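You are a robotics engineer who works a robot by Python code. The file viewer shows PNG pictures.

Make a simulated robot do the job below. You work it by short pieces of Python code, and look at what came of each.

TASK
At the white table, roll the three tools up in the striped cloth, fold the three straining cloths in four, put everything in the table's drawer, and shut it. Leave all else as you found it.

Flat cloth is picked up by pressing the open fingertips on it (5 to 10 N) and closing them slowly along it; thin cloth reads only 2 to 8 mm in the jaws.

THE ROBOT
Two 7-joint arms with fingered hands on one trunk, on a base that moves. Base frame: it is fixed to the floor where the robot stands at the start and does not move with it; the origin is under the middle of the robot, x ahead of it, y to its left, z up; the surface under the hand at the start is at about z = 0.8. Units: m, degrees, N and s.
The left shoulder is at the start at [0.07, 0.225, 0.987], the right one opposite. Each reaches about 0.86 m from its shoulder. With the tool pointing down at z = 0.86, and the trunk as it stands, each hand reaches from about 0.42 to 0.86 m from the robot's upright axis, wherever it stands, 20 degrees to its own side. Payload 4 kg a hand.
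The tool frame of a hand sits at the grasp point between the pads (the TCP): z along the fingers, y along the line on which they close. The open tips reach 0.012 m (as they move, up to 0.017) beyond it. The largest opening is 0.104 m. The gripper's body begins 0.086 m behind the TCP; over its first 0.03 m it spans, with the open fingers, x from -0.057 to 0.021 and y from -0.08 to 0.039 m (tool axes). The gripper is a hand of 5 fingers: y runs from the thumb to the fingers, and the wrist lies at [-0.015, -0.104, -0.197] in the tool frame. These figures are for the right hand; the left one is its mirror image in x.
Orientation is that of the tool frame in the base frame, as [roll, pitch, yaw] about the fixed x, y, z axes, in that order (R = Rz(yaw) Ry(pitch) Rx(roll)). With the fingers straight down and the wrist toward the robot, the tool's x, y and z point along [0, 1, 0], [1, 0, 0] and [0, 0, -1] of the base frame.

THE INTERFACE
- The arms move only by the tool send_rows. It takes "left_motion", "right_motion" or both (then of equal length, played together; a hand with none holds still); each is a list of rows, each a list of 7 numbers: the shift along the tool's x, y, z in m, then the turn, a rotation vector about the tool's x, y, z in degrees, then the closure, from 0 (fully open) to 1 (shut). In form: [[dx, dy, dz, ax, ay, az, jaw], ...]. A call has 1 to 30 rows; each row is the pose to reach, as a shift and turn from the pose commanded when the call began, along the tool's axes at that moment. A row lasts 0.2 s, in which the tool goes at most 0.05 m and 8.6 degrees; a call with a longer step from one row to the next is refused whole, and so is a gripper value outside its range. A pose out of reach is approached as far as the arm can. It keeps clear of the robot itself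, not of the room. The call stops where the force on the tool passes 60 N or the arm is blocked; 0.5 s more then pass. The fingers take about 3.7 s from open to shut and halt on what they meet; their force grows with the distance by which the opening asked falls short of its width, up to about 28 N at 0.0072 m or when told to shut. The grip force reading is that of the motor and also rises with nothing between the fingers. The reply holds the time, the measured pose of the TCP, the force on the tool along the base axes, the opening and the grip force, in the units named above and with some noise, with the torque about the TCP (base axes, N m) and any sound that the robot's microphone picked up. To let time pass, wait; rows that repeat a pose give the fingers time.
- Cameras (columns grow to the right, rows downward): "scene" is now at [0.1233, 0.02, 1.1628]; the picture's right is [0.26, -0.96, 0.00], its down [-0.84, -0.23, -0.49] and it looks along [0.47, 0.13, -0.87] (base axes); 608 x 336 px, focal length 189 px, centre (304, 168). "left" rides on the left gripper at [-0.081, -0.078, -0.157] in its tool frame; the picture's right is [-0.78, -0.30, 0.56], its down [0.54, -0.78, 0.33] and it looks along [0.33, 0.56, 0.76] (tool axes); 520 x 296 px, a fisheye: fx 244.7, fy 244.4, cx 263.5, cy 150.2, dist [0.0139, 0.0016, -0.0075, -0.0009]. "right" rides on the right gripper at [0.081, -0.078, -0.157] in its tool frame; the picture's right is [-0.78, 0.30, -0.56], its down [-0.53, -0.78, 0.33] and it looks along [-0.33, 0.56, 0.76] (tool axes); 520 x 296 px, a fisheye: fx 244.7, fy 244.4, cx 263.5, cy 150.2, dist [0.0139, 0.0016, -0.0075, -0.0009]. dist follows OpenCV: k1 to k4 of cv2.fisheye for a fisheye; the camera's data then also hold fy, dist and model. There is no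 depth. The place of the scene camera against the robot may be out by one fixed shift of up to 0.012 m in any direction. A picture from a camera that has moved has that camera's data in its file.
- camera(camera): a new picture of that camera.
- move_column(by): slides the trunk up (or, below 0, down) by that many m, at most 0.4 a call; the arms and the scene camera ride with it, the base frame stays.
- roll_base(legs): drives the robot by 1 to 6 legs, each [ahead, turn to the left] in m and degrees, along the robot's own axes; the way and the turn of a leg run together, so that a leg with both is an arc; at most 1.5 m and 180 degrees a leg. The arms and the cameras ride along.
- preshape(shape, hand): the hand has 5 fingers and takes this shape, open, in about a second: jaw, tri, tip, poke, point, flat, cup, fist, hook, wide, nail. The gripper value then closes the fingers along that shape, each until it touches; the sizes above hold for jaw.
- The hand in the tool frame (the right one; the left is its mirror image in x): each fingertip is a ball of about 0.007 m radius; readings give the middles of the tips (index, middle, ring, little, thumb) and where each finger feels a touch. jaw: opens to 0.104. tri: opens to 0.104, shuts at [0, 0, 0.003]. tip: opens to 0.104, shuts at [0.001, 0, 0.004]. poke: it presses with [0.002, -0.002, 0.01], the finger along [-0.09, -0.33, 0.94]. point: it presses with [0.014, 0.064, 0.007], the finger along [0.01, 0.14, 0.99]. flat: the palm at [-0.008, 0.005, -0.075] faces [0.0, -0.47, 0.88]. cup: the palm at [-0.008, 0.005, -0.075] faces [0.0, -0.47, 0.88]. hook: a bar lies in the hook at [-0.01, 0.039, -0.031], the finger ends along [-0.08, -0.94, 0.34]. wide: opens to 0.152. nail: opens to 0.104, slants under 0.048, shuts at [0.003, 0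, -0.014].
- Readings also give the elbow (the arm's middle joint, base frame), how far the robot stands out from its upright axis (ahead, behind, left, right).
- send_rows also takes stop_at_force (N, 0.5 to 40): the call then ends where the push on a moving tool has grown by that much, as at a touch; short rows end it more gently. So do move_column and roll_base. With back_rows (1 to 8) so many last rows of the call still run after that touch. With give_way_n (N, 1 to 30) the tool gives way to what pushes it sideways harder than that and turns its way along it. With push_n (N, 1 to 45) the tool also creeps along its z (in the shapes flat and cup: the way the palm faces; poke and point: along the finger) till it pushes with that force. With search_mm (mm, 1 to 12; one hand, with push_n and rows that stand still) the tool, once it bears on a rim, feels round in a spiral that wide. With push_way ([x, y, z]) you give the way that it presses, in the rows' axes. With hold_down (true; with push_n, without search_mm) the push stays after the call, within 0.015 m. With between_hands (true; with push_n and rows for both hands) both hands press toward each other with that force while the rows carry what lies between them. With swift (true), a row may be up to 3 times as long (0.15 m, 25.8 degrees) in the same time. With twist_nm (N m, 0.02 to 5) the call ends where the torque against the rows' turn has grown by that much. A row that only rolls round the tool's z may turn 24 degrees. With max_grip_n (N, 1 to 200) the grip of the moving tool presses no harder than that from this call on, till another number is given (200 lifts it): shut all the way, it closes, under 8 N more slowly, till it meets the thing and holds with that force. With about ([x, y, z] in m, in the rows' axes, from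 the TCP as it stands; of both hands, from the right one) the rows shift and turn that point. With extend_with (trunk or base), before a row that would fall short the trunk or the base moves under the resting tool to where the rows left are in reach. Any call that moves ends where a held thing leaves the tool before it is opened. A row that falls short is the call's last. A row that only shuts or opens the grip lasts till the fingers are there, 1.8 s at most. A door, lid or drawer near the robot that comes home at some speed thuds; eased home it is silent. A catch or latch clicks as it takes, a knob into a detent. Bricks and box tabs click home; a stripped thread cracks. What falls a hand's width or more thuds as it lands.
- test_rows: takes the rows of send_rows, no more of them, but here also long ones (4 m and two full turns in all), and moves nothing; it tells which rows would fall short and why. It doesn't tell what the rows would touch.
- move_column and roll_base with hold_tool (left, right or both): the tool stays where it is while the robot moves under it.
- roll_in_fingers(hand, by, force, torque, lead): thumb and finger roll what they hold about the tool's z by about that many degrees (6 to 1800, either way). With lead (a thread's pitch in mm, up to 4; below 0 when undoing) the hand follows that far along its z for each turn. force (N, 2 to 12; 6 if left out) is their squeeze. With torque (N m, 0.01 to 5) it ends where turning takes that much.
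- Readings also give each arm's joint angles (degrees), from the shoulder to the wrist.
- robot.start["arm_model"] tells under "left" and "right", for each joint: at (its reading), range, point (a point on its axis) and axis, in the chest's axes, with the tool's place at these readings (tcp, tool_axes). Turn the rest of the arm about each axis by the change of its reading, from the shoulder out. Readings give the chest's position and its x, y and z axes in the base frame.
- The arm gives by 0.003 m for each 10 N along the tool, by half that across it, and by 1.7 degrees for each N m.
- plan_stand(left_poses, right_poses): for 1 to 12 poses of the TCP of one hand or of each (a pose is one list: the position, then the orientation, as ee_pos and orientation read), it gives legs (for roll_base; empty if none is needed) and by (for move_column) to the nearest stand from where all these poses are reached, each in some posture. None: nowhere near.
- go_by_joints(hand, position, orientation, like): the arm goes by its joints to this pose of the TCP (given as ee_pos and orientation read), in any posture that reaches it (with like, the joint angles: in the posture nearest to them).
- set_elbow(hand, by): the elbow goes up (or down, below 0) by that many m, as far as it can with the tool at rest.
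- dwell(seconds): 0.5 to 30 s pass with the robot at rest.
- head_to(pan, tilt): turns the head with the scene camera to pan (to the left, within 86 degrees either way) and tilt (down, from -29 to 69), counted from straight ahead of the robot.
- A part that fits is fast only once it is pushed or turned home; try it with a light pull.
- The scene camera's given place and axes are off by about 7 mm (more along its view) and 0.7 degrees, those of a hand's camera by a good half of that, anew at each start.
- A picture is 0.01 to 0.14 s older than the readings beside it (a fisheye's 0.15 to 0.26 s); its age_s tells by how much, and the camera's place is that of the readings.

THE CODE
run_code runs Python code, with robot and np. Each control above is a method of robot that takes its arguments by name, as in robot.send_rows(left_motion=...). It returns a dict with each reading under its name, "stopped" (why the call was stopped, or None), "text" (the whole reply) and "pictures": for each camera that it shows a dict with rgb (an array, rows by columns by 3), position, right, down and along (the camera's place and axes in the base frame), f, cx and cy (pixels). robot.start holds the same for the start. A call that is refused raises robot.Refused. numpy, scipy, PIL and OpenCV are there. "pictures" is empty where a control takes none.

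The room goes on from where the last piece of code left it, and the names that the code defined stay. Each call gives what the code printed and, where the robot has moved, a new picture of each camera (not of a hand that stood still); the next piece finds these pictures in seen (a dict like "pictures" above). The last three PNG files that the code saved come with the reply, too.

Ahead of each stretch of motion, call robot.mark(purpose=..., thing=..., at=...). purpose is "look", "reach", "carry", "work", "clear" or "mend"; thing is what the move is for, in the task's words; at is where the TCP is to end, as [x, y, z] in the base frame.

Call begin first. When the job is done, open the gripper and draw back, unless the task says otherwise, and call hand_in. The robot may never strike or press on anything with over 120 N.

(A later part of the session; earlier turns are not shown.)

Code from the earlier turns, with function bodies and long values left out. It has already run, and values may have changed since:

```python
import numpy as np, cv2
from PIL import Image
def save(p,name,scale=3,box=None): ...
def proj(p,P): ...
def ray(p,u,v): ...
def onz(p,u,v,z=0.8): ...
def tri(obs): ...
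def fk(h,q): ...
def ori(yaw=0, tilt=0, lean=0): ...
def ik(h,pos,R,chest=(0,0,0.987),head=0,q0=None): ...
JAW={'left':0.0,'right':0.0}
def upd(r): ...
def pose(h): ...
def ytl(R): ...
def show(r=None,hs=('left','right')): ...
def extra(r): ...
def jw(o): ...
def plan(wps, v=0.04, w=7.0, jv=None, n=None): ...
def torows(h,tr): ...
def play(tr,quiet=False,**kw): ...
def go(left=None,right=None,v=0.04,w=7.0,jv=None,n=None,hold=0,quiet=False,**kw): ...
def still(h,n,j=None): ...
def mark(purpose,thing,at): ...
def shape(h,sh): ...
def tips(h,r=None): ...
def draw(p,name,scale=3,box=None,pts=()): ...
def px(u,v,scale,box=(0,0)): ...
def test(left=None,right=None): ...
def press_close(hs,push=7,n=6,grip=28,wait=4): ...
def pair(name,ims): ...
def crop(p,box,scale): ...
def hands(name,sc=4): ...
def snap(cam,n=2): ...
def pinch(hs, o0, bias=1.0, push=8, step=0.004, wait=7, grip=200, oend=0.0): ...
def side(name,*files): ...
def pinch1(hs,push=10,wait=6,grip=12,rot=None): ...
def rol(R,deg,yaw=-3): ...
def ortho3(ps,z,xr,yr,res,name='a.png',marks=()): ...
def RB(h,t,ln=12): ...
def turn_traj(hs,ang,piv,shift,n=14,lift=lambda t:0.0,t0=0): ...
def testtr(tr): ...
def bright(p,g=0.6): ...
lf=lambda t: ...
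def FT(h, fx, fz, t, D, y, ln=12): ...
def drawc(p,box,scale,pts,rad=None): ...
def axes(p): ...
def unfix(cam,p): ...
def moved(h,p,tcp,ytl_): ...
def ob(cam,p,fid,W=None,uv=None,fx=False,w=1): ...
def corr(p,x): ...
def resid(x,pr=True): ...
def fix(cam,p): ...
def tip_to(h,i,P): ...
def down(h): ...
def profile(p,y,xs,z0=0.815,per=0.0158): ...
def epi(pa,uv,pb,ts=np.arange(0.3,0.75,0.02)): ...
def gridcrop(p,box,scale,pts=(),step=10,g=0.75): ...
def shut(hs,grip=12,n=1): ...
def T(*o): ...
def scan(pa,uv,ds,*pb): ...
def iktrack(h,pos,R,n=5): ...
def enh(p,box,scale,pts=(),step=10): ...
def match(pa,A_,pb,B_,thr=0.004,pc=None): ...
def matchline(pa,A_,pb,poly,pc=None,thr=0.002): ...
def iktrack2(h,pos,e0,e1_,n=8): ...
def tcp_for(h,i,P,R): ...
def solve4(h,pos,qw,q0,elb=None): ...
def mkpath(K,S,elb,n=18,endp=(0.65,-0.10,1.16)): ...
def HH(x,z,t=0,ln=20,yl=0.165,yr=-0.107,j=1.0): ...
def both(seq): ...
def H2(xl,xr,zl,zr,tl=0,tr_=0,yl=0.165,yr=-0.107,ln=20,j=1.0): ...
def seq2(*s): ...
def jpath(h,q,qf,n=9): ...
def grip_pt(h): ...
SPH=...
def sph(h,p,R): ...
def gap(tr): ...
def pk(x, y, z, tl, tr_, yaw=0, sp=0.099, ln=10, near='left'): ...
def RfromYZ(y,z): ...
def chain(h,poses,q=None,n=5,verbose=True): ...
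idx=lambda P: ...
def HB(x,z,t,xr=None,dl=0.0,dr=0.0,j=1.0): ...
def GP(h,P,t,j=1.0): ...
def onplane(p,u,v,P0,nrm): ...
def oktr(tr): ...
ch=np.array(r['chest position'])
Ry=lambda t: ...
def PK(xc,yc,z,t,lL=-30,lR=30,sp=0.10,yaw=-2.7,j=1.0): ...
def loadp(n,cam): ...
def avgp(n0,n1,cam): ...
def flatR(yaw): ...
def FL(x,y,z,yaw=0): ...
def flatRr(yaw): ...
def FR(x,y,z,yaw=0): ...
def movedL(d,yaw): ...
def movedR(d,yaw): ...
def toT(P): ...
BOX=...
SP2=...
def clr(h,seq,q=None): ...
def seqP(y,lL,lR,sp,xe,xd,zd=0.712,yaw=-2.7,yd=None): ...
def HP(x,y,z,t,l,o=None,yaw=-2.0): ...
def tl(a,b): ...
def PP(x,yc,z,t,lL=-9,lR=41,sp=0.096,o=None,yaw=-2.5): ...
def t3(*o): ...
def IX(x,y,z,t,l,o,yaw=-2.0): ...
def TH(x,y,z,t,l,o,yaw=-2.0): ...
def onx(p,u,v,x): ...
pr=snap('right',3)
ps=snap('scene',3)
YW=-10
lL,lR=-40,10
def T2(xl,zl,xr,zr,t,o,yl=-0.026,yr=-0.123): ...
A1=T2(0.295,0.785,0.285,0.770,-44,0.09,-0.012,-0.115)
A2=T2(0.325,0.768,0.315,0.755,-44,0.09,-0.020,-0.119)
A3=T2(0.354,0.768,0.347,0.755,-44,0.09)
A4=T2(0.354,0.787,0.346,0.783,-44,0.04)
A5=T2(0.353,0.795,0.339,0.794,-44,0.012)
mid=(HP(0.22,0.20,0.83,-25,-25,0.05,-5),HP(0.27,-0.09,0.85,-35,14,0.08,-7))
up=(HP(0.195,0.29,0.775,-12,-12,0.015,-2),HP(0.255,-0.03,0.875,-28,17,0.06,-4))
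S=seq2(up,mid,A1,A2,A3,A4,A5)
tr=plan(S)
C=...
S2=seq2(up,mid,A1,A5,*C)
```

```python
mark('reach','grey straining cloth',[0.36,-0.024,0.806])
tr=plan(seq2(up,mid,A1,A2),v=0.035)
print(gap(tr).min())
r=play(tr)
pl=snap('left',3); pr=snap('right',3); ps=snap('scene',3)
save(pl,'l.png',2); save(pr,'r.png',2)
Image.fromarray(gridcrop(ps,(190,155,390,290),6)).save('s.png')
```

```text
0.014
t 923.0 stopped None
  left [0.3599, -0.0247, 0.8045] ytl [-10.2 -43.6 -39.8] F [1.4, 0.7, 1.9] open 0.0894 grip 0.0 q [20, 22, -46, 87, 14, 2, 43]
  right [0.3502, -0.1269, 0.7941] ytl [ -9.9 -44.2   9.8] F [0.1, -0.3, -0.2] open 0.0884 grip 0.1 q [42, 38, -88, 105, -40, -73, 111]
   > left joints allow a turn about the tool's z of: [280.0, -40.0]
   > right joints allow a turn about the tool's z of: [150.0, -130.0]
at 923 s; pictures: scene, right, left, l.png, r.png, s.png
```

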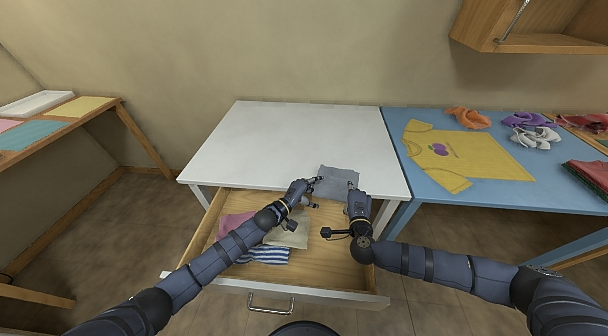

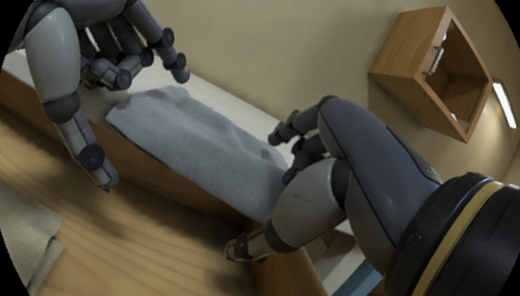

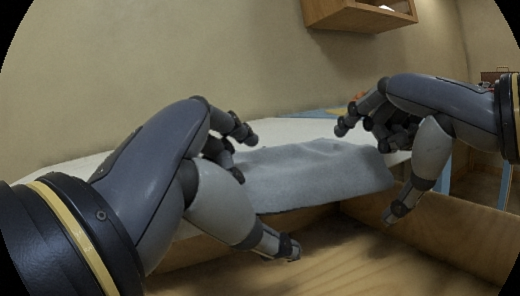

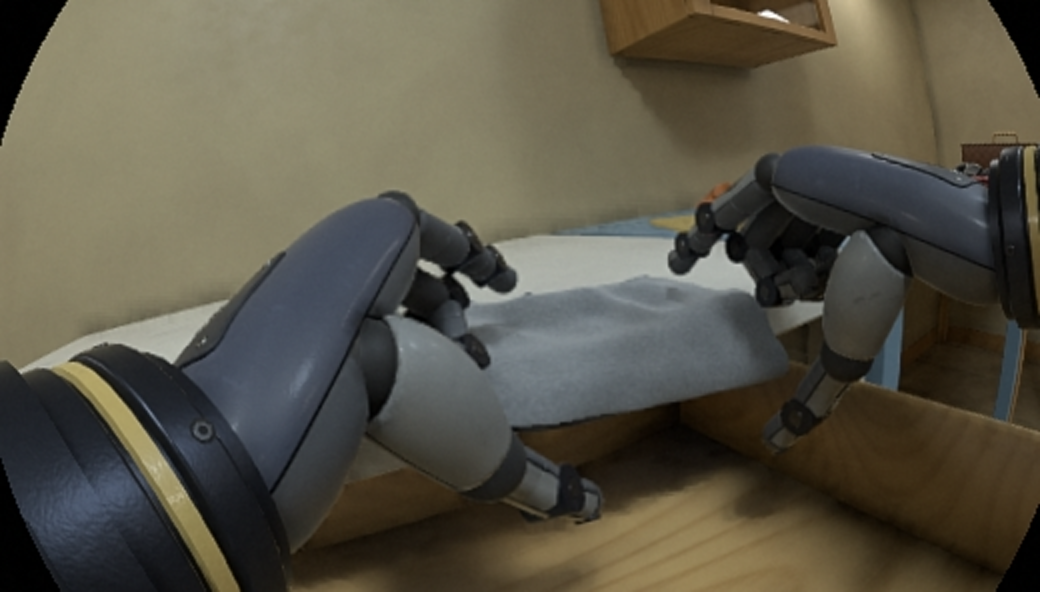

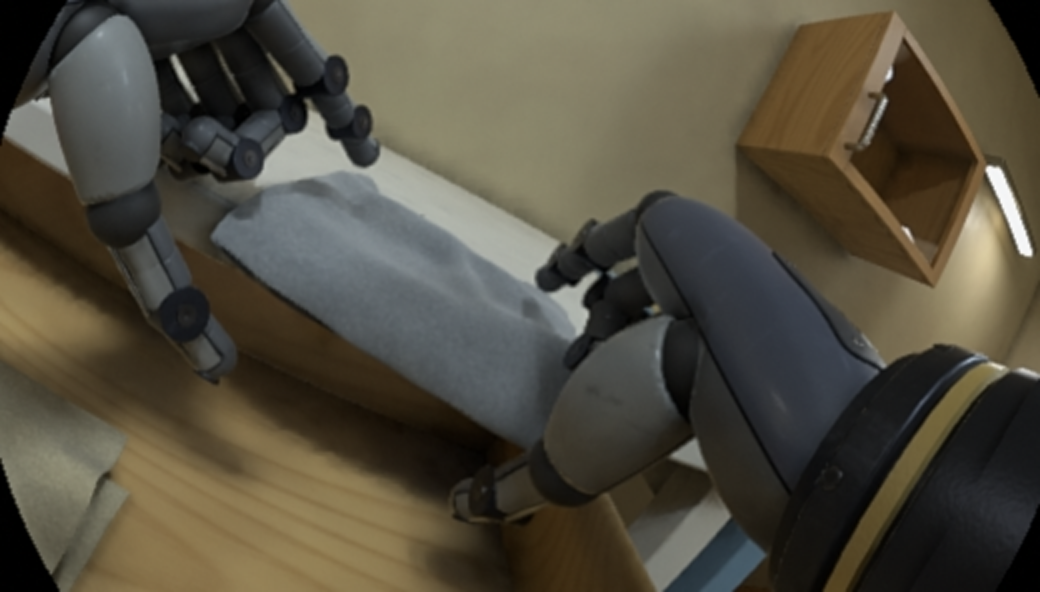

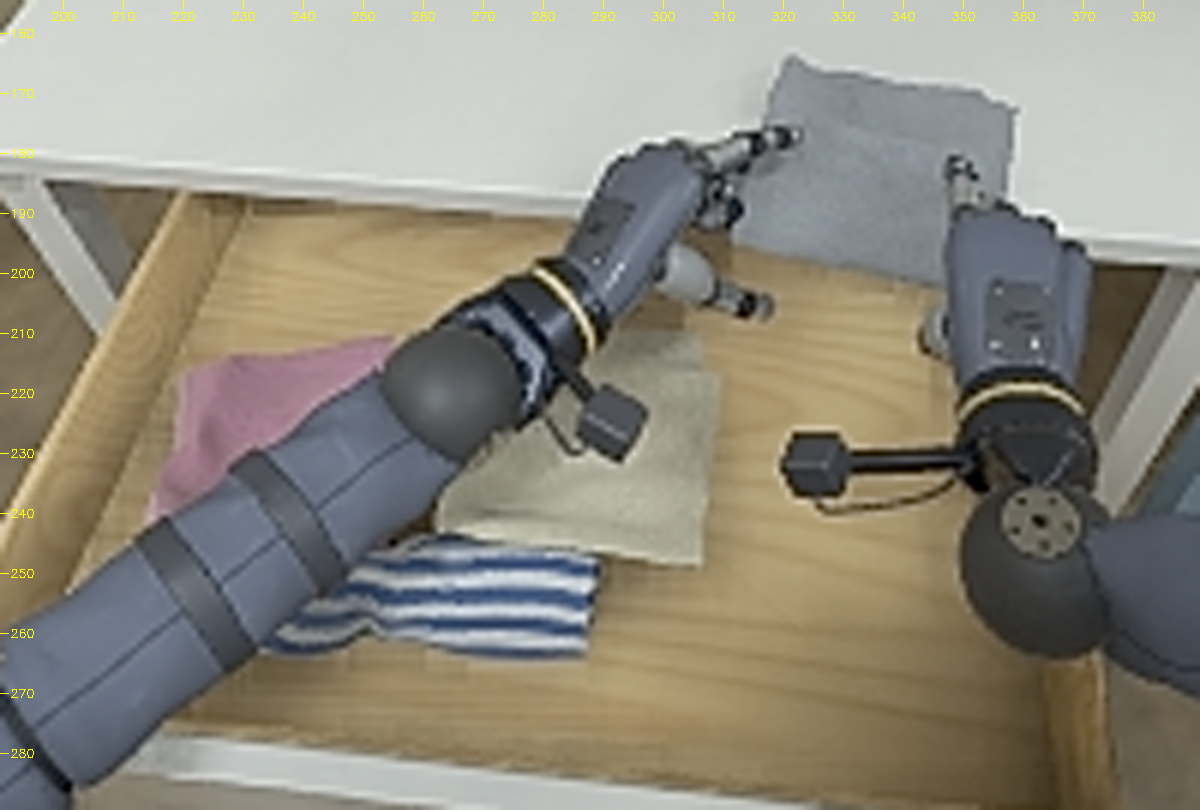

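```python
Image.fromarray(gridcrop(pl,(215,115,425,265),5)).save('l.png')
Image.fromarray(gridcrop(pr,(80,65,310,265),4)).save('r.png')
print(t3((pr,106,119),(ps,311.5,194.7)))
print(t3((pl,394,186),(ps,354.2,203.7)))
print(tips('left'),tips('right'))
```

```text
(array([0.352, 0.   , 0.793]), array([0.001, 0.001]))
(array([ 0.338, -0.161,  0.767]), array([0., 0.]))
[[ 0.398 -0.035  0.838]
 [ 0.343  0.016  0.824]
 [ 0.347  0.033  0.818]
 [ 0.35   0.046  0.816]
 [ 0.323 -0.02   0.766]] [[ 0.389 -0.133  0.826]
 [ 0.314 -0.137  0.823]
 [ 0.304 -0.153  0.826]
 [ 0.299 -0.166  0.828]
 [ 0.315 -0.12   0.755]]
at 923 s; pictures: l.png, r.png
```

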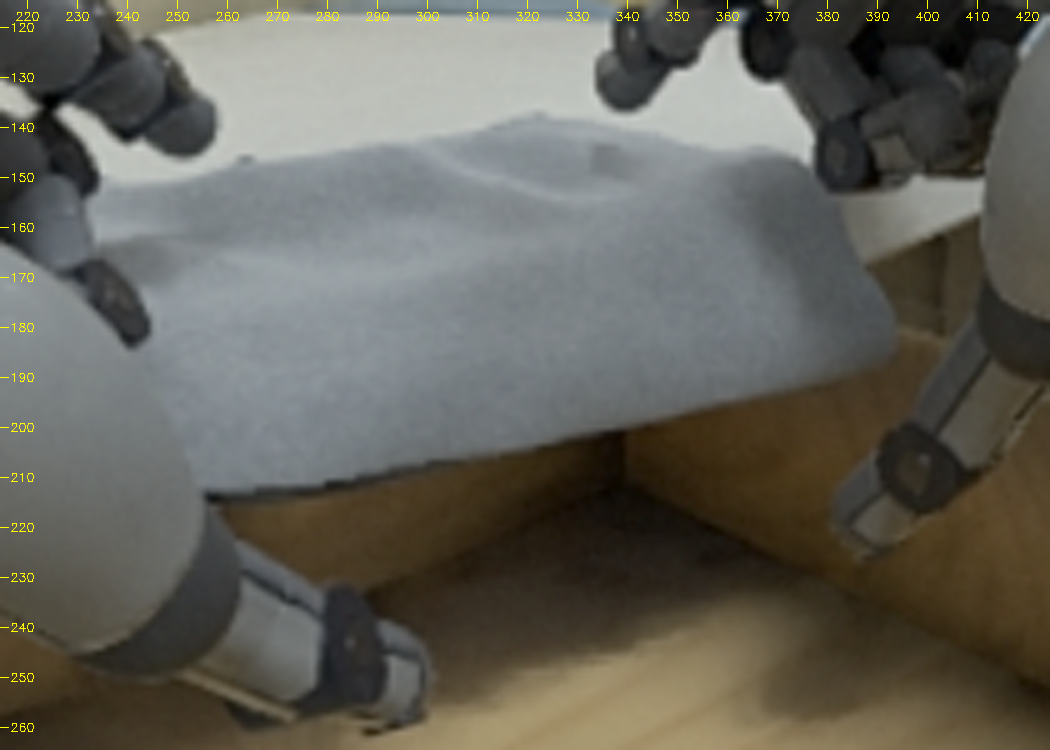

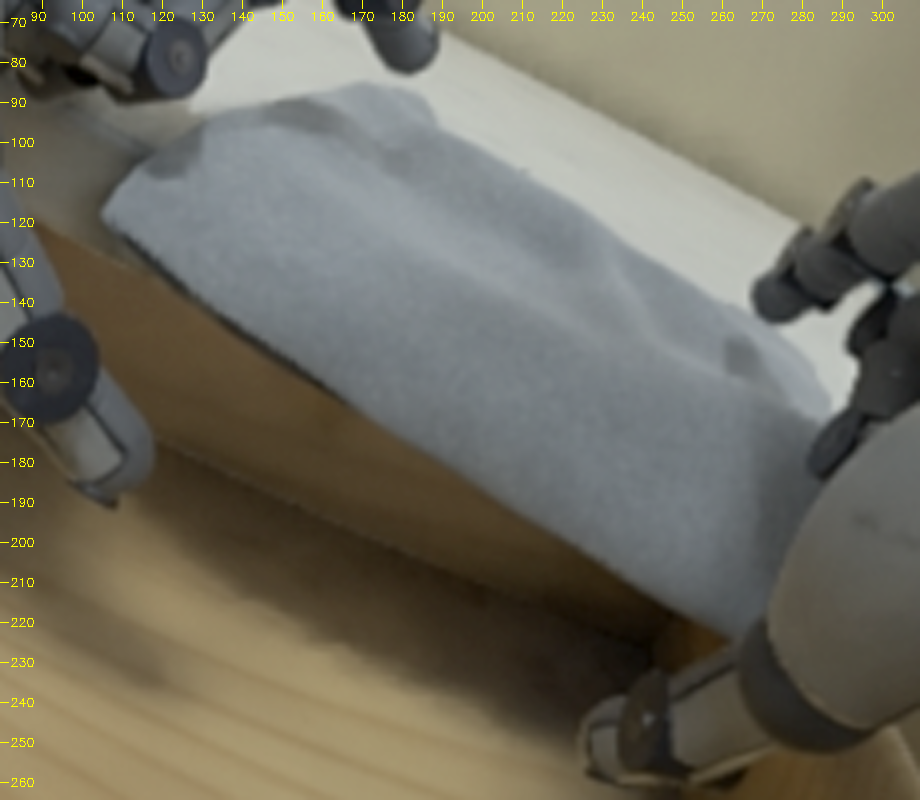

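```python
A3=T2(0.357,0.768,0.350,0.752,-44,0.09,-0.029,-0.125)
A4=T2(0.357,0.795,0.349,0.790,-44,0.055,-0.029,-0.125)
A5=T2(0.357,0.799,0.344,0.799,-44,0.014,-0.029,-0.125)
S=seq2(A3,A4,A5)
for h in S: clr(h,S[h])
tr=plan(S,v=0.012,jv=0.07); print(gap(tr),len(tr['left']))
r=play(tr,stop_at_force=10)
pl=snap('left',3); pr=snap('right',3)
save(pl,'l.png',2); save(pr,'r.png',2)
```

```text
l [ 0.393 -0.033  0.806] [ 26  20 -49  80  16   4  44] err 0.0 wr [0.25 0.13 0.84] {'top': (0.008, 12)}
l [ 0.38  -0.031  0.821] [ 24  21 -47  85  15   0  44] err 0.0 wr [0.23 0.14 0.85] {'top': (0.004, 12)}
l [ 0.366 -0.029  0.81 ] [ 21  21 -46  87  14   1  43] err 0.0 wr [0.22 0.14 0.84] {'top': (0.004, 12)}
r [ 0.385 -0.132  0.79 ] [ 44  37 -87  99 -39 -68 112] err 0.0 wr [ 0.17 -0.14  0.86] {'top': (0.016, 11)}
r [ 0.371 -0.129  0.816] [ 45  39 -86 105 -36 -71 109] err 0.0 wr [ 0.16 -0.14  0.88] {'top': (0.007, 12)}
r [ 0.352 -0.127  0.811] [ 43  39 -87 108 -38 -73 109] err 0.0 wr [ 0.14 -0.14  0.88] {'top': (0.01, 11)}
[0.014 0.013 0.011 0.01  0.01  0.01  0.01  0.01  0.01  0.01  0.01  0.01  0.011 0.011 0.011 0.012] 16
t 927.6 stopped None
  left [0.366, -0.0287, 0.8098] ytl [ -9.7 -44.1 -40.3] F [1.5, -0.1, 4.2] open 0.0122 grip 3.2 q [21, 21, -46, 86, 15, 2, 43]
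  right [0.3521, -0.1266, 0.8101] ytl [ -9.8 -44.1   9.8] F [1.0, 0.2, 0.5] open 0.0122 grip 4.4 q [43, 39, -86, 107, -39, -73, 109]
   > left joints allow a turn about the tool's z of: [280.0, -40.0]
   > right joints allow a turn about the tool's z of: [150.0, -130.0]
at 928 s; pictures: scene, right, left, l.png, r.png
```

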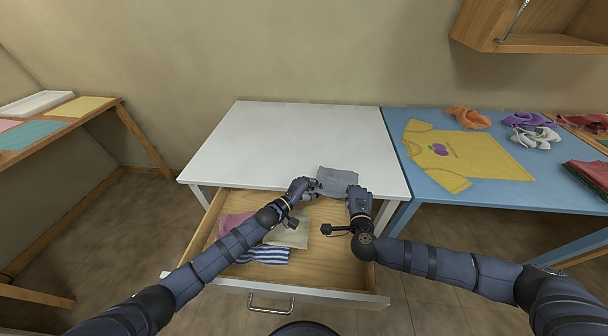

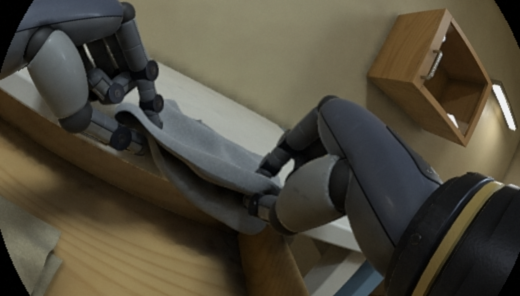

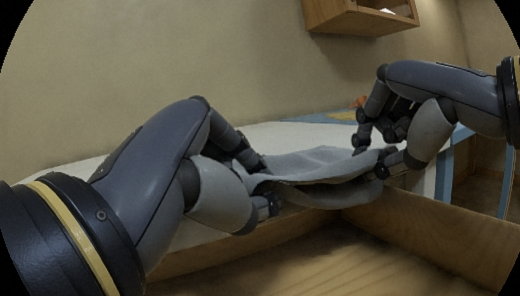

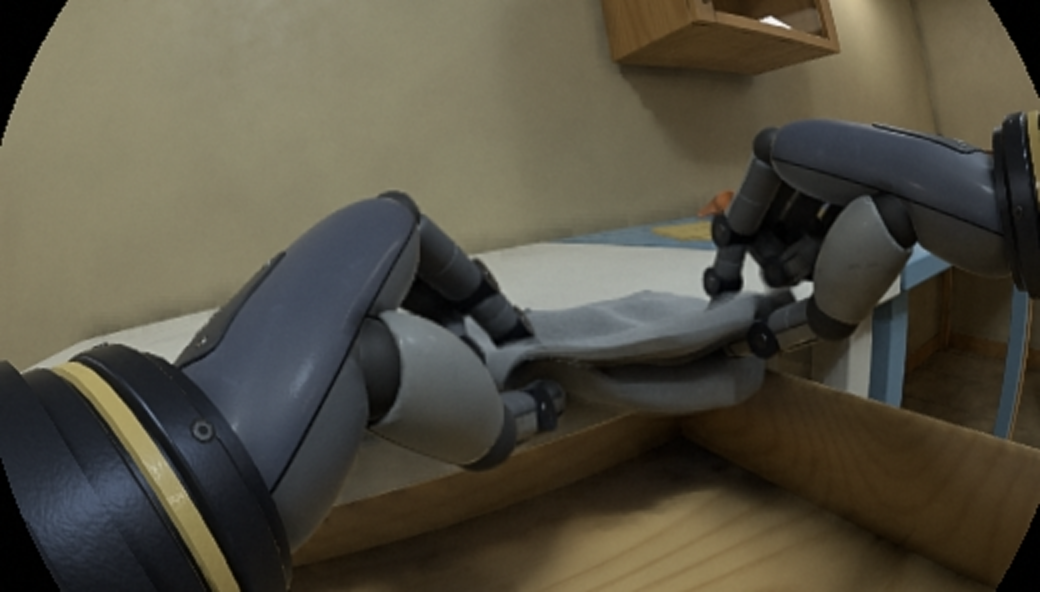

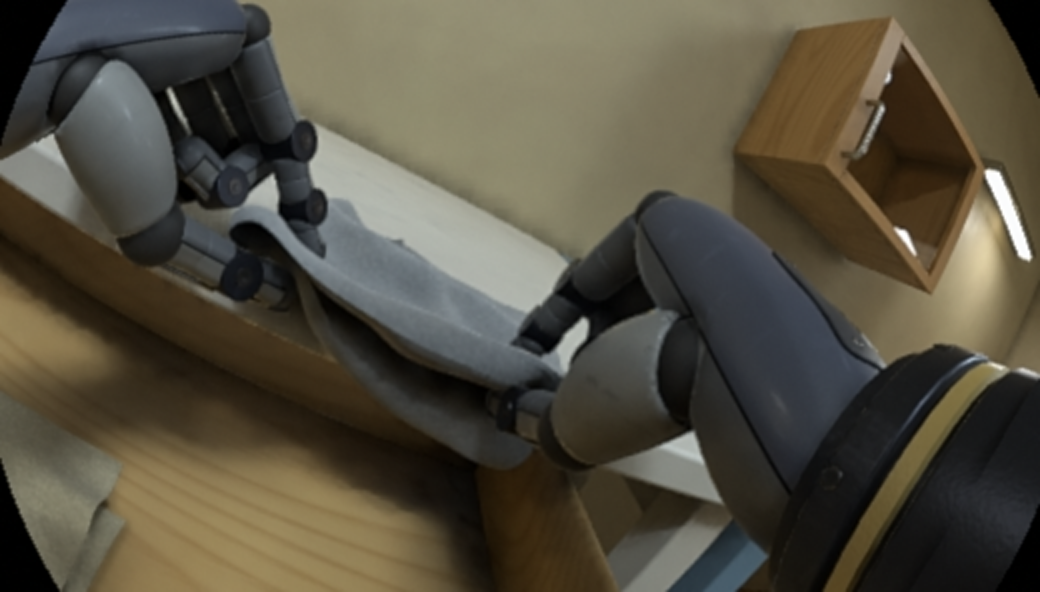

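```python
Image.fromarray(gridcrop(pl,(235,135,425,235),6,g=0.6)).save('l.png')
Image.fromarray(gridcrop(pr,(105,90,305,250),5,g=0.6)).save('r.png')
print(tips('left'),tips('right'))
```

```text
[[ 0.37  -0.033  0.814]
 [ 0.347  0.013  0.83 ]
 [ 0.352  0.031  0.825]
 [ 0.355  0.043  0.823]
 [ 0.359 -0.028  0.802]] [[ 0.357 -0.126  0.812]
 [ 0.314 -0.137  0.842]
 [ 0.305 -0.153  0.843]
 [ 0.299 -0.164  0.845]
 [ 0.347 -0.124  0.804]]
at 928 s; pictures: l.png, r.png
```

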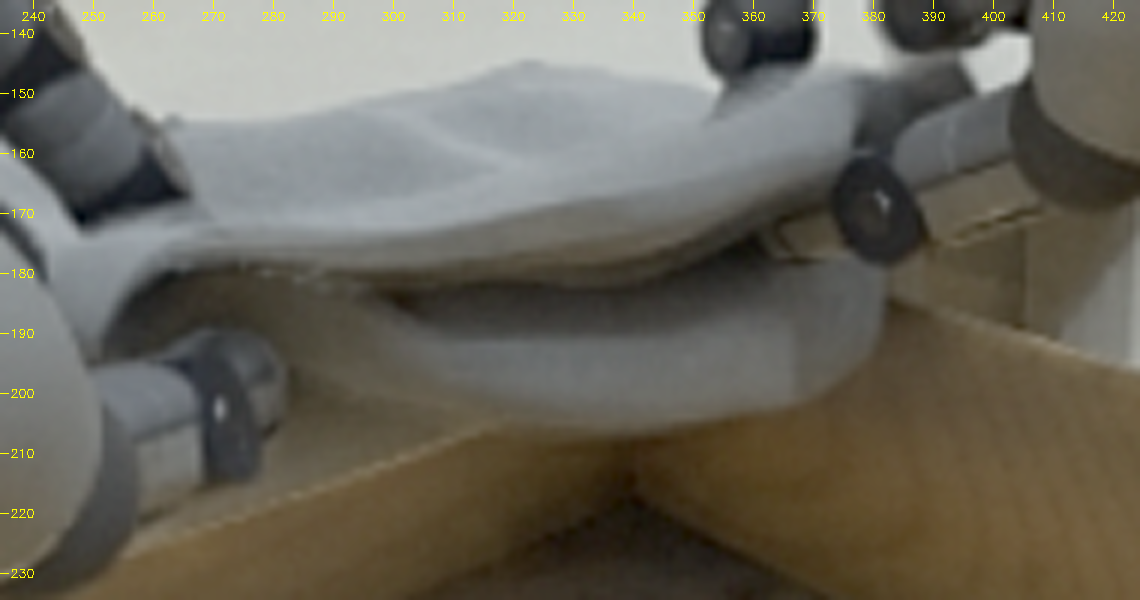

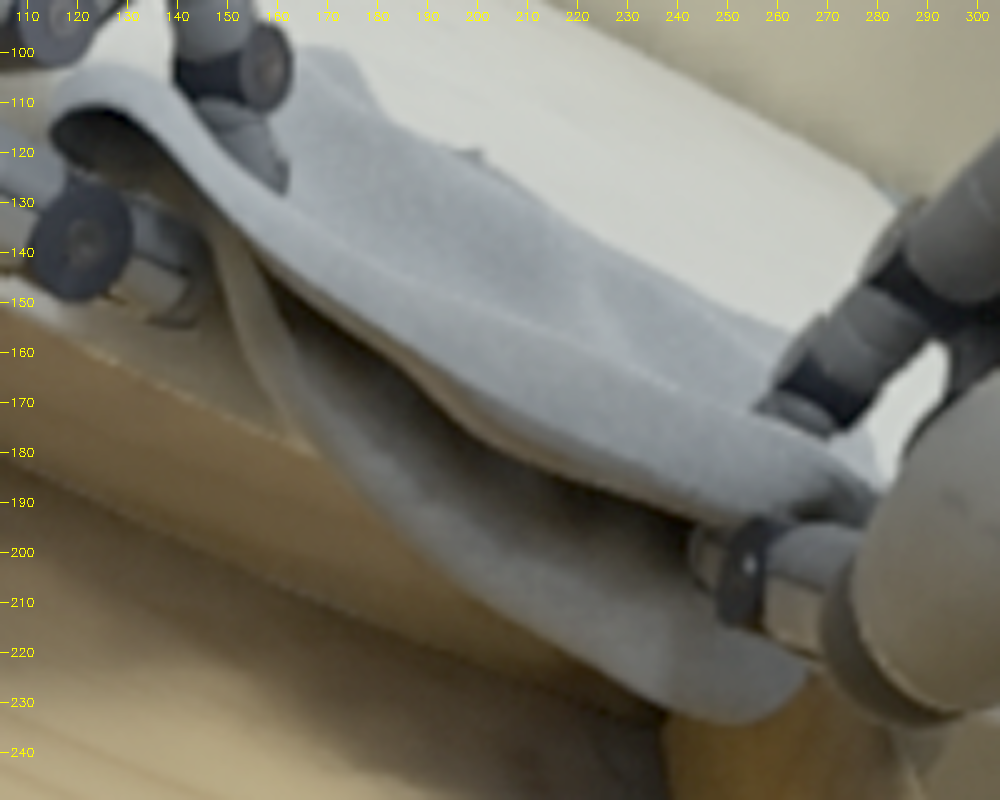

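```python
print(t3((pl,367,202),(pr,239,232)))
print(t3((pl,381,192),(pr,266,225)))
# edge curves
EL=np.array([(279,183),(290,192),(300,198),(320,205),(340,207),(355,204),(367,202),(375,197),(381,191)],float)
ER=np.array([(146,136),(151,155),(160,172),(175,189),(190,203),(205,214),(222,223),(238,232),(250,235),(260,231),(266,225)],float)
def dens(E,n=20): 
    t=np.linspace(0,len(E)-1,n*(len(E)-1)); return np.c_[np.interp(t,range(len(E)),E[:,0]),np.interp(t,range(len(E)),E[:,1])]
for e in ER:
    best=min(((tri(((pr,*e),(pl,*l)))) for l in dens(EL,6)),key=lambda a:np.max(a[1]))
    print(e,best[0].round(3),np.round(best[1],4))
```

```text
(array([ 0.359, -0.136,  0.76 ]), array([0.001, 0.001]))
(array([ 0.356, -0.155,  0.772]), array([0.005, 0.005]))
[146. 136.] [ 0.346 -0.032  0.814] [0. 0.]
[151. 155.] [ 0.342 -0.041  0.804] [0. 0.]
[160. 172.] [ 0.336 -0.051  0.798] [0. 0.]
[175. 189.] [ 0.333 -0.065  0.792] [0. 0.]
[190. 203.] [ 0.33  -0.078  0.788] [0. 0.]
[205. 214.] [ 0.31  -0.085  0.797] [0. 0.]
[222. 223.] [ 0.335 -0.108  0.779] [0. 0.]
[238. 232.] [ 0.359 -0.135  0.76 ] [0.001 0.001]
[250. 235.] [ 0.383 -0.162  0.744] [0. 0.]
[260. 231.] [ 0.351 -0.149  0.772] [0. 0.]
[266. 225.] [ 1.355 -0.785  0.207] [0.002 0.002]
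at 928 s; pictures: none, as the robot has not moved
```

```python
print(SPH); print(SP2)
def camat(p,h,P,R):
    p0,R0_=pose(h); D=R*R0_.inv(); q=dict(p)
    q['position']=D.apply(np.array(p['position'])-p0)+P
    for k in ('right','down','along'): q[k]=D.apply(p[k])
    return q
pl2=camat(pl,'left',np.array([0.3599,-0.0247,0.8045]),A2[0][1]); pr2=camat(pr,'right',np.array([0.3502,-0.1269,0.7941]),A2[1][1])
for n_,a,b in [('Rtip',(388,219),(231,251)),('Rip',(399,207),(242,248)),('Rmcp',(423,181),(278,238)),('Ltip',(296,250),(106,180)),('Lip',(283,245),(92,157)),('Lmcp',(250,232),(62,105))]:
    print(n_,t3((pl2,*a),(pr2,*b)))
for n_,a,b in [('Rip',(381,169),(254,203)),('Rmcp',(416,160),(290,222)),('Ltip',(278,197),(139,144)),('Lip',(269,202),(121,137)),('Lmcp',(243,218),(76,118))]:
    print(n_,t3((pl,*a),(pr,*b)))
```

```text
[[ 0.081 -0.078 -0.157  0.035]
 [ 0.09  -0.09  -0.175  0.035]
 [-0.015 -0.104 -0.197  0.055]
 [-0.018 -0.065 -0.15   0.042]
 [-0.018 -0.03  -0.115  0.042]
 [-0.018  0.005 -0.085  0.04 ]
 [ 0.005  0.05  -0.04   0.013]
 [ 0.002  0.03   0.     0.009]
 [ 0.    -0.055 -0.06   0.02 ]
 [ 0.    -0.03   0.     0.009]
 [-0.038  0.03  -0.06   0.02 ]]
[[ 0.081 -0.078 -0.157  0.035]
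 [ 0.09  -0.09  -0.175  0.035]
 [-0.015 -0.104 -0.197  0.05 ]
 [-0.018 -0.065 -0.15   0.042]
 [-0.018 -0.03  -0.115  0.042]
 [-0.018  0.005 -0.085  0.038]
 [ 0.005  0.045 -0.04   0.013]
 [ 0.    -0.05  -0.06   0.02 ]
 [-0.04   0.03  -0.06   0.018]
 [-0.037 -0.008 -0.062  0.008]
 [-0.01   0.025 -0.04   0.011]]
Rtip (array([ 0.313, -0.116,  0.755]), array([0., 0.]))
Rip (array([ 0.299, -0.115,  0.772]), array([0.001, 0.001]))
Rmcp (array([ 0.279, -0.118,  0.799]), array([0., 0.]))
Ltip (array([ 0.319, -0.02 ,  0.768]), array([0., 0.]))
Lip (array([ 0.314, -0.008,  0.781]), array([0.001, 0.001]))
Lmcp (array([0.304, 0.015, 0.806]), array([0.001, 0.001]))
Rip (array([ 0.324, -0.116,  0.81 ]), array([0., 0.]))
Rmcp (array([ 0.297, -0.13 ,  0.818]), array([0., 0.]))
Ltip (array([ 0.352, -0.029,  0.804]), array([0.001, 0.001]))
Lip (array([ 0.342, -0.017,  0.807]), array([0.001, 0.001]))
Lmcp (array([0.32 , 0.011, 0.814]), array([0., 0.]))
at 928 s; pictures: none, as the robot has not moved
```

```python
mark('mend','grey straining cloth',[0.33,-0.115,0.795])
shut(['left'],12,2); JAW['left']=1.0
pL,RL=pose('left')
L1=(pL+[0,0,0.004],RL,1.0); L2=(pL+[-0.002,-0.001,0.025],RL,1.0); L3=(pL+[-0.004,-0.003,0.045],rol(RL,4,-10),1.0)
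R1=TH(0.340,-0.125,0.797,-44,12,0.04,YW); R2=TH(0.305,-0.122,0.785,-46,16,0.06,YW); R3=TH(0.300,-0.112,0.768,-48,20,0.065,YW)
S=dict(left=[L1,L2,L3],right=[R1,R2,R3])
for h in S: clr(h,S[h])
tr=plan(S,v=0.018,jv=0.08); print(gap(tr),len(tr['left']))
r=play(tr,stop_at_force=10)
pl=snap('left',3); pr=snap('right',3); ps=snap('scene',3)
save(pl,'l.png',2); save(pr,'r.png',2)
Image.fromarray(gridcrop(ps,(280,155,385,235),10)).save('s.png')
```

```text
t 928.8 stopped stopped in row 1 (right hand): the held thing left the tool; the commanded pose is now the measured one
  left [0.3662, -0.0286, 0.81] ytl [ -9.7 -44.1 -40.3] F [1.6, 0.0, 4.3] open 0.0059 grip 11.7 q [21, 21, -46, 86, 15, 2, 43]
   > left joints allow a turn about the tool's z of: [280.0, -40.0]
   > stopped in row 1 (right hand): the held thing left the tool; the commanded pose is now the measured one
left [-0.002  0.006  0.003] [ 0.001 -0.01   0.002] 0.0165
l [ 0.366 -0.029  0.814] [ 21  21 -46  87  15   1  43] err 0.0 wr [0.22 0.14 0.84] {'top': (0.002, 12)}
l [ 0.364 -0.03   0.835] [ 22  22 -45  91  15  -3  43] err 0.0 wr [0.22 0.14 0.86] {'top': (0.022, 12)}
l [ 0.362 -0.032  0.855] [ 23  23 -45  96  17 -11  45] err 0.0 wr [0.22 0.13 0.9 ] {}
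r [ 0.357 -0.129  0.818] [ 43  41 -86 108 -38 -70 110] err 0.0 wr [ 0.14 -0.15  0.88] {'top': (0.016, 12)}
r [ 0.328 -0.127  0.814] [ 40  43 -88 111 -46 -70 115] err 0.0 wr [ 0.11 -0.16  0.87] {}
r [ 0.324 -0.117  0.799] [ 39  43 -89 108 -53 -67 122] err 0.0 wr [ 0.11 -0.16  0.84] {'top': (0.021, 11)}
[0.012 0.013 0.016 0.018 0.024 0.034 0.045 0.061 0.067] 9
t 932.3 stopped None
  left [0.3619, -0.032, 0.8545] ytl [ -9.7 -40.  -40.3] F [2.7, 1.6, 1.4] open 0.0043 grip 11.6 q [23, 23, -45, 96, 17, -11, 45]
  right [0.3237, -0.1174, 0.7996] ytl [ -9.9 -48.2  19.9] F [0.1, -0.4, -0.1] open 0.067 grip 0.0 q [38, 43, -89, 107, -53, -67, 122]
   > left joints allow a turn about the tool's z of: [290.0, -40.0]
   > right joints allow a turn about the tool's z of: [160.0, -130.0]
at 932 s; pictures: scene, right, left, l.png, r.png, s.png
```

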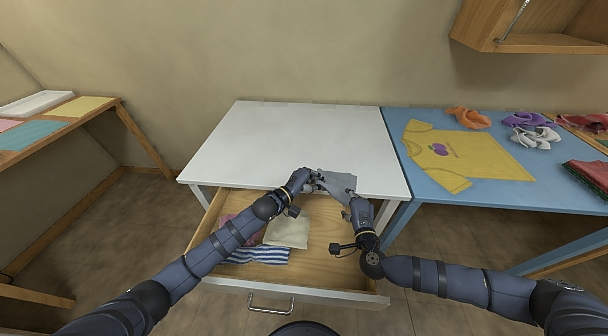

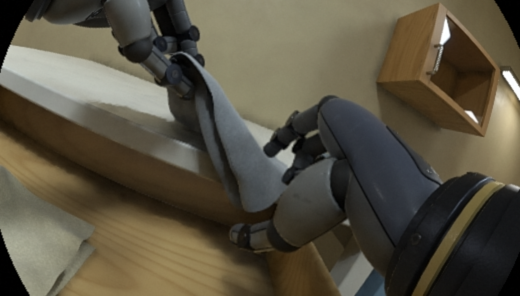

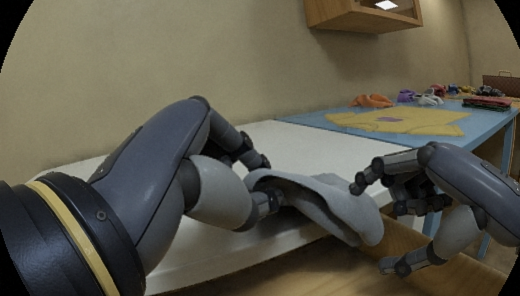

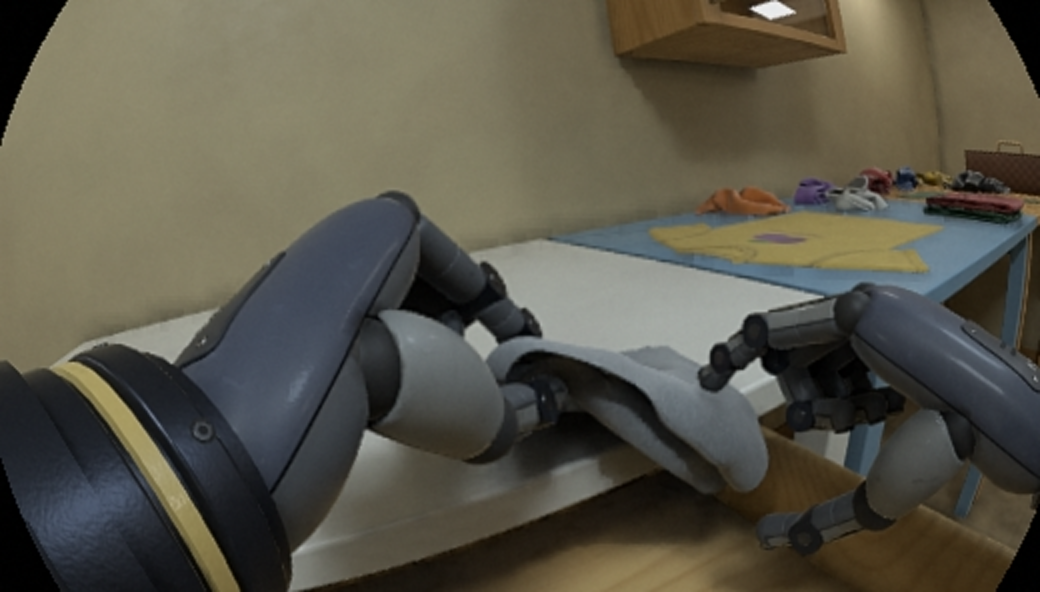

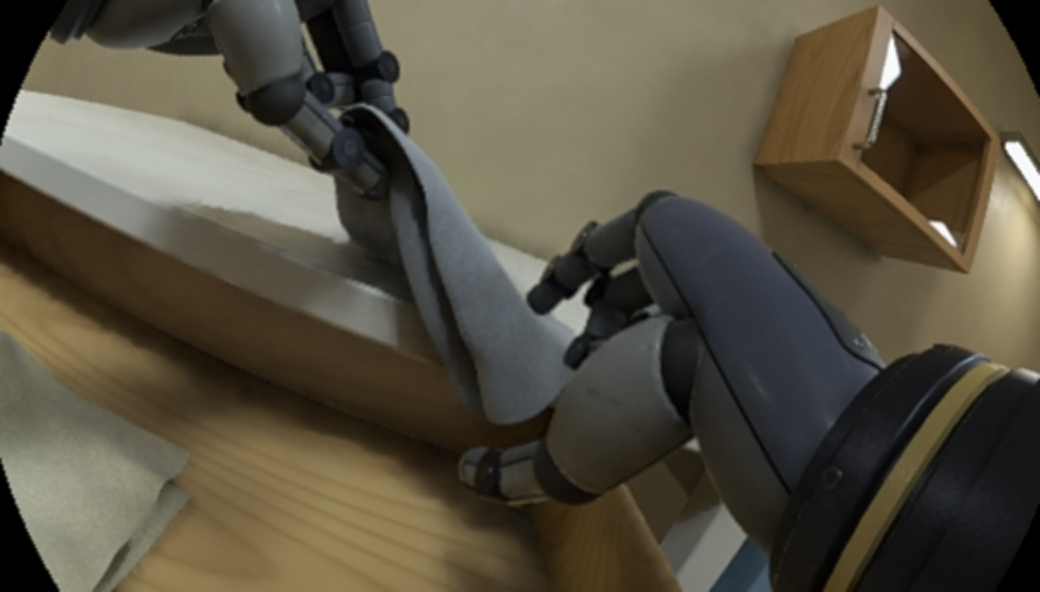

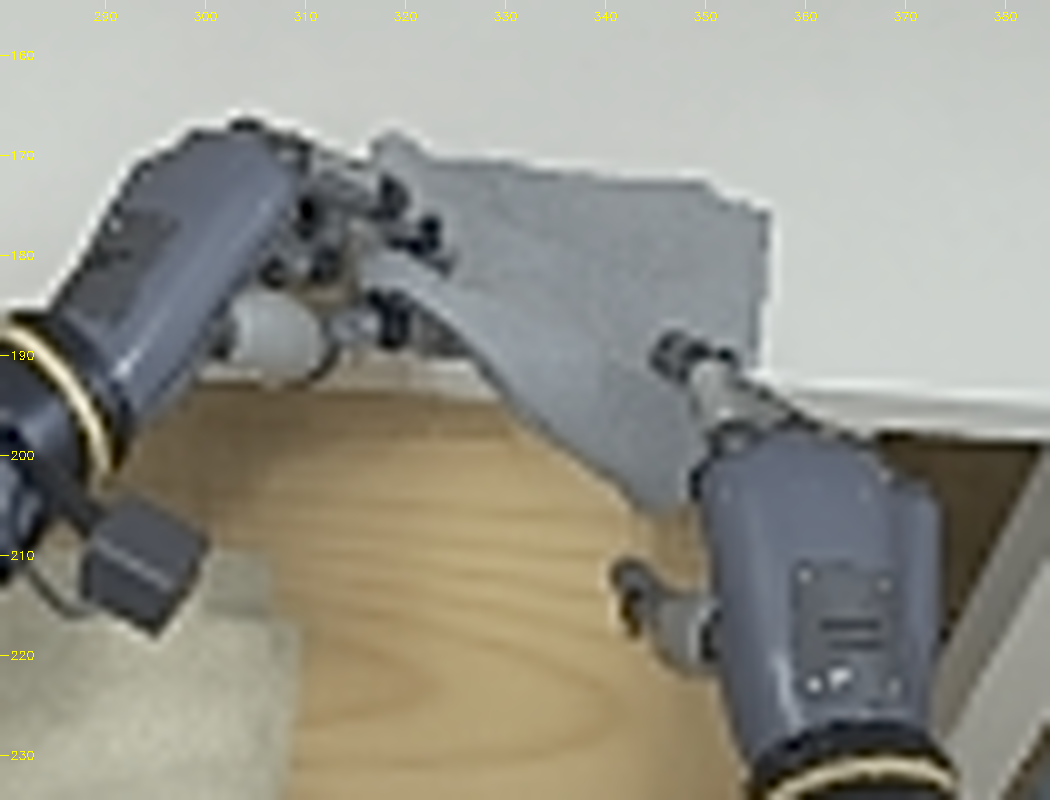

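```python
Image.fromarray(gridcrop(pl,(235,150,425,285),6,g=0.6)).save('l.png')
Image.fromarray(gridcrop(pr,(150,40,320,260),4.5,g=0.6)).save('r.png')
def curve(pa,EA,pb,EB):
    for e in EA:
        best=min(((tri(((pa,*e),(pb,*l)))) for l in dens(np.array(EB,float),8)),key=lambda a:np.max(a[1]))
        print(e,best[0].round(3),np.round(best[1],4))
print('lower'); curve(pr,[(195,100),(198,122),(208,150),(219,177),(231,200),(240,208)],pl,[(282,192),(290,203),(310,218),(330,232),(347,243),(356,246),(362,243)])
print('upper'); curve(pr,[(203,75),(213,100),(216,125),(228,160),(239,185),(245,208),(255,211)],pl,[(270,176),(300,184),(325,200),(335,215),(355,230),(365,242),(374,245),(383,235)])
```

```text
lower
(195, 100) [ 0.355 -0.043  0.843] [0. 0.]
(198, 122) [ 0.341 -0.054  0.828] [0. 0.]
(208, 150) [ 0.337 -0.069  0.81 ] [0. 0.]
(219, 177) [ 0.311 -0.083  0.801] [0. 0.]
(231, 200) [ 0.348 -0.105  0.771] [0. 0.]
(240, 208) [ 0.335 -0.112  0.772] [0. 0.]
upper
(203, 75) [ 0.333 -0.044  0.863] [0.001 0.001]
(213, 100) [ 0.335 -0.059  0.849] [0. 0.]
(216, 125) [ 0.327 -0.068  0.833] [0. 0.]
(228, 160) [ 0.323 -0.086  0.812] [0. 0.]
(239, 185) [ 0.332 -0.103  0.793] [0. 0.]
(245, 208) [ 0.33  -0.115  0.776] [0. 0.]
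(255, 211) [ 0.357 -0.132  0.764] [0. 0.]
at 932 s; pictures: l.png, r.png
```

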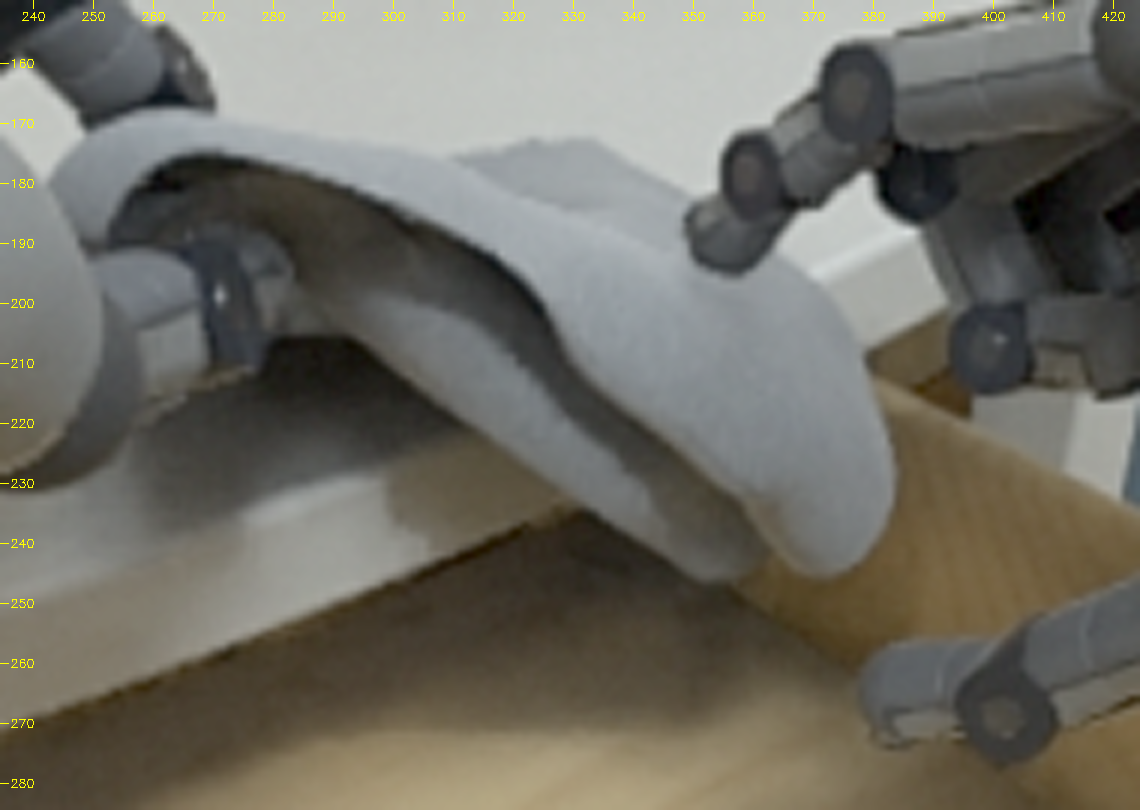

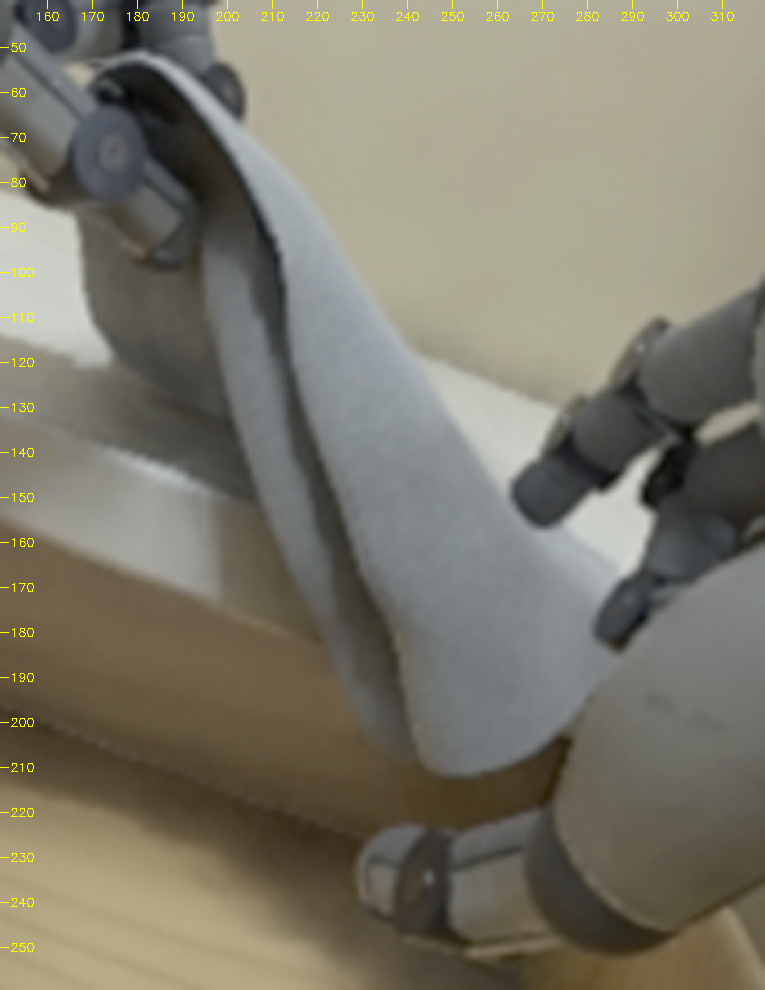

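```python
pL,RL=pose('left')
def TR(x,y,z,o,t=-48,l=20): return TH(x,y,z,t,l,o,YW)
Rs=[TR(0.318,-0.076,0.770,0.085),TR(0.353,-0.077,0.770,0.085),TR(0.354,-0.081,0.800,0.062),TR(0.353,-0.100,0.812,0.045,-46,16),TR(0.350,-0.120,0.818,0.035,-42,11)]
Ls=[(pL,RL,1.0),(pL,RL,1.0),(pL,RL,1.0),(pL+[0.001,0.001,-0.008],RL,1.0),(pL+[0.002,0.002,-0.022],RL,1.0)]
S=dict(left=Ls,right=Rs)
for h in S: clr(h,S[h])
tr=plan(S,v=0.012,jv=0.07); print(gap(tr),len(tr['left']))
```

```text
l [ 0.362 -0.032  0.854] [ 23  23 -45  96  18 -11  45] err 0.0 wr [0.22 0.13 0.9 ] {}
l [ 0.362 -0.032  0.854] [ 23  23 -45  96  18 -11  45] err 0.0 wr [0.22 0.13 0.9 ] {}
l [ 0.362 -0.032  0.854] [ 23  23 -45  96  18 -11  45] err 0.0 wr [0.22 0.13 0.9 ] {}
l [ 0.363 -0.031  0.846] [ 23  23 -45  95  18 -10  45] err 0.0 wr [0.22 0.13 0.89] {}
l [ 0.364 -0.03   0.832] [ 23  23 -46  92  17  -8  44] err 0.0 wr [0.22 0.14 0.87] {'top': (0.02, 12)}
r [ 0.348 -0.082  0.809] [ 41  36 -88 104 -49 -67 119] err 0.0 wr [ 0.13 -0.13  0.85] {}
r [ 0.383 -0.083  0.809] [ 44  35 -86  98 -47 -63 120] err 0.0 wr [ 0.17 -0.13  0.85] {'top': (0.008, 12)}
r [ 0.377 -0.086  0.83 ] [ 45  37 -86 103 -44 -64 117] err 0.0 wr [ 0.16 -0.13  0.87] {'top': (0.004, 12)}
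r [ 0.371 -0.104  0.835] [ 45  38 -85 107 -39 -68 112] err 0.0 wr [ 0.16 -0.14  0.89] {'top': (0.009, 12)}
r [ 0.366 -0.123  0.837] [ 46  40 -85 110 -31 -72 105] err 0.0 wr [ 0.15 -0.14  0.91] {'top': (0.015, 12)}
[0.064 0.054 0.042 0.033 0.028 0.025 0.02  0.018 0.017 0.013 0.009 0.006 0.005 0.005 0.004 0.005 0.006] 17
at 932 s; pictures: none, as the robot has not moved
```

```python
Rs=[TR(0.318,-0.076,0.770,0.085),TR(0.353,-0.077,0.770,0.085),TR(0.354,-0.081,0.800,0.062),TR(0.353,-0.100,0.812,0.045,-46,18),TR(0.351,-0.121,0.818,0.035,-42,14)]
S=dict(left=Ls,right=Rs)
tr=plan(S,v=0.011,jv=0.07); print(gap(tr),len(tr['left']))
mark('mend','grey straining cloth',Rs[-1][0])
r=play(tr,stop_at_force=10)
pl=snap('left',3); pr=snap('right',3); ps=snap('scene',3)
Image.fromarray(gridcrop(pl,(225,110,445,260),5,g=0.6)).save('l.png')
Image.fromarray(gridcrop(pr,(90,70,320,260),4.5,g=0.6)).save('r.png')
Image.fromarray(gridcrop(ps,(280,155,385,235),10)).save('s.png')
```

```text
[0.064 0.055 0.044 0.035 0.029 0.027 0.022 0.019 0.018 0.016 0.011 0.008 0.007 0.009 0.012 0.013 0.015 0.017] 18
t 938.9 stopped None
  left [0.3644, -0.0297, 0.8325] ytl [ -9.6 -40.  -40.5] F [2.9, 0.5, 4.9] open 0.0043 grip 12.0 q [23, 23, -46, 92, 18, -7, 44]
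  right [0.3668, -0.1243, 0.8363] ytl [ -9.9 -41.9  14. ] F [-0.2, 0.8, -0.1] open 0.0347 grip 0.1 q [46, 42, -84, 110, -33, -67, 108]
   > left joints allow a turn about the tool's z of: [290.0, -40.0]
   > right joints allow a turn about the tool's z of: [140.0, -330.0]
at 939 s; pictures: scene, right, left, l.png, r.png, s.png
```

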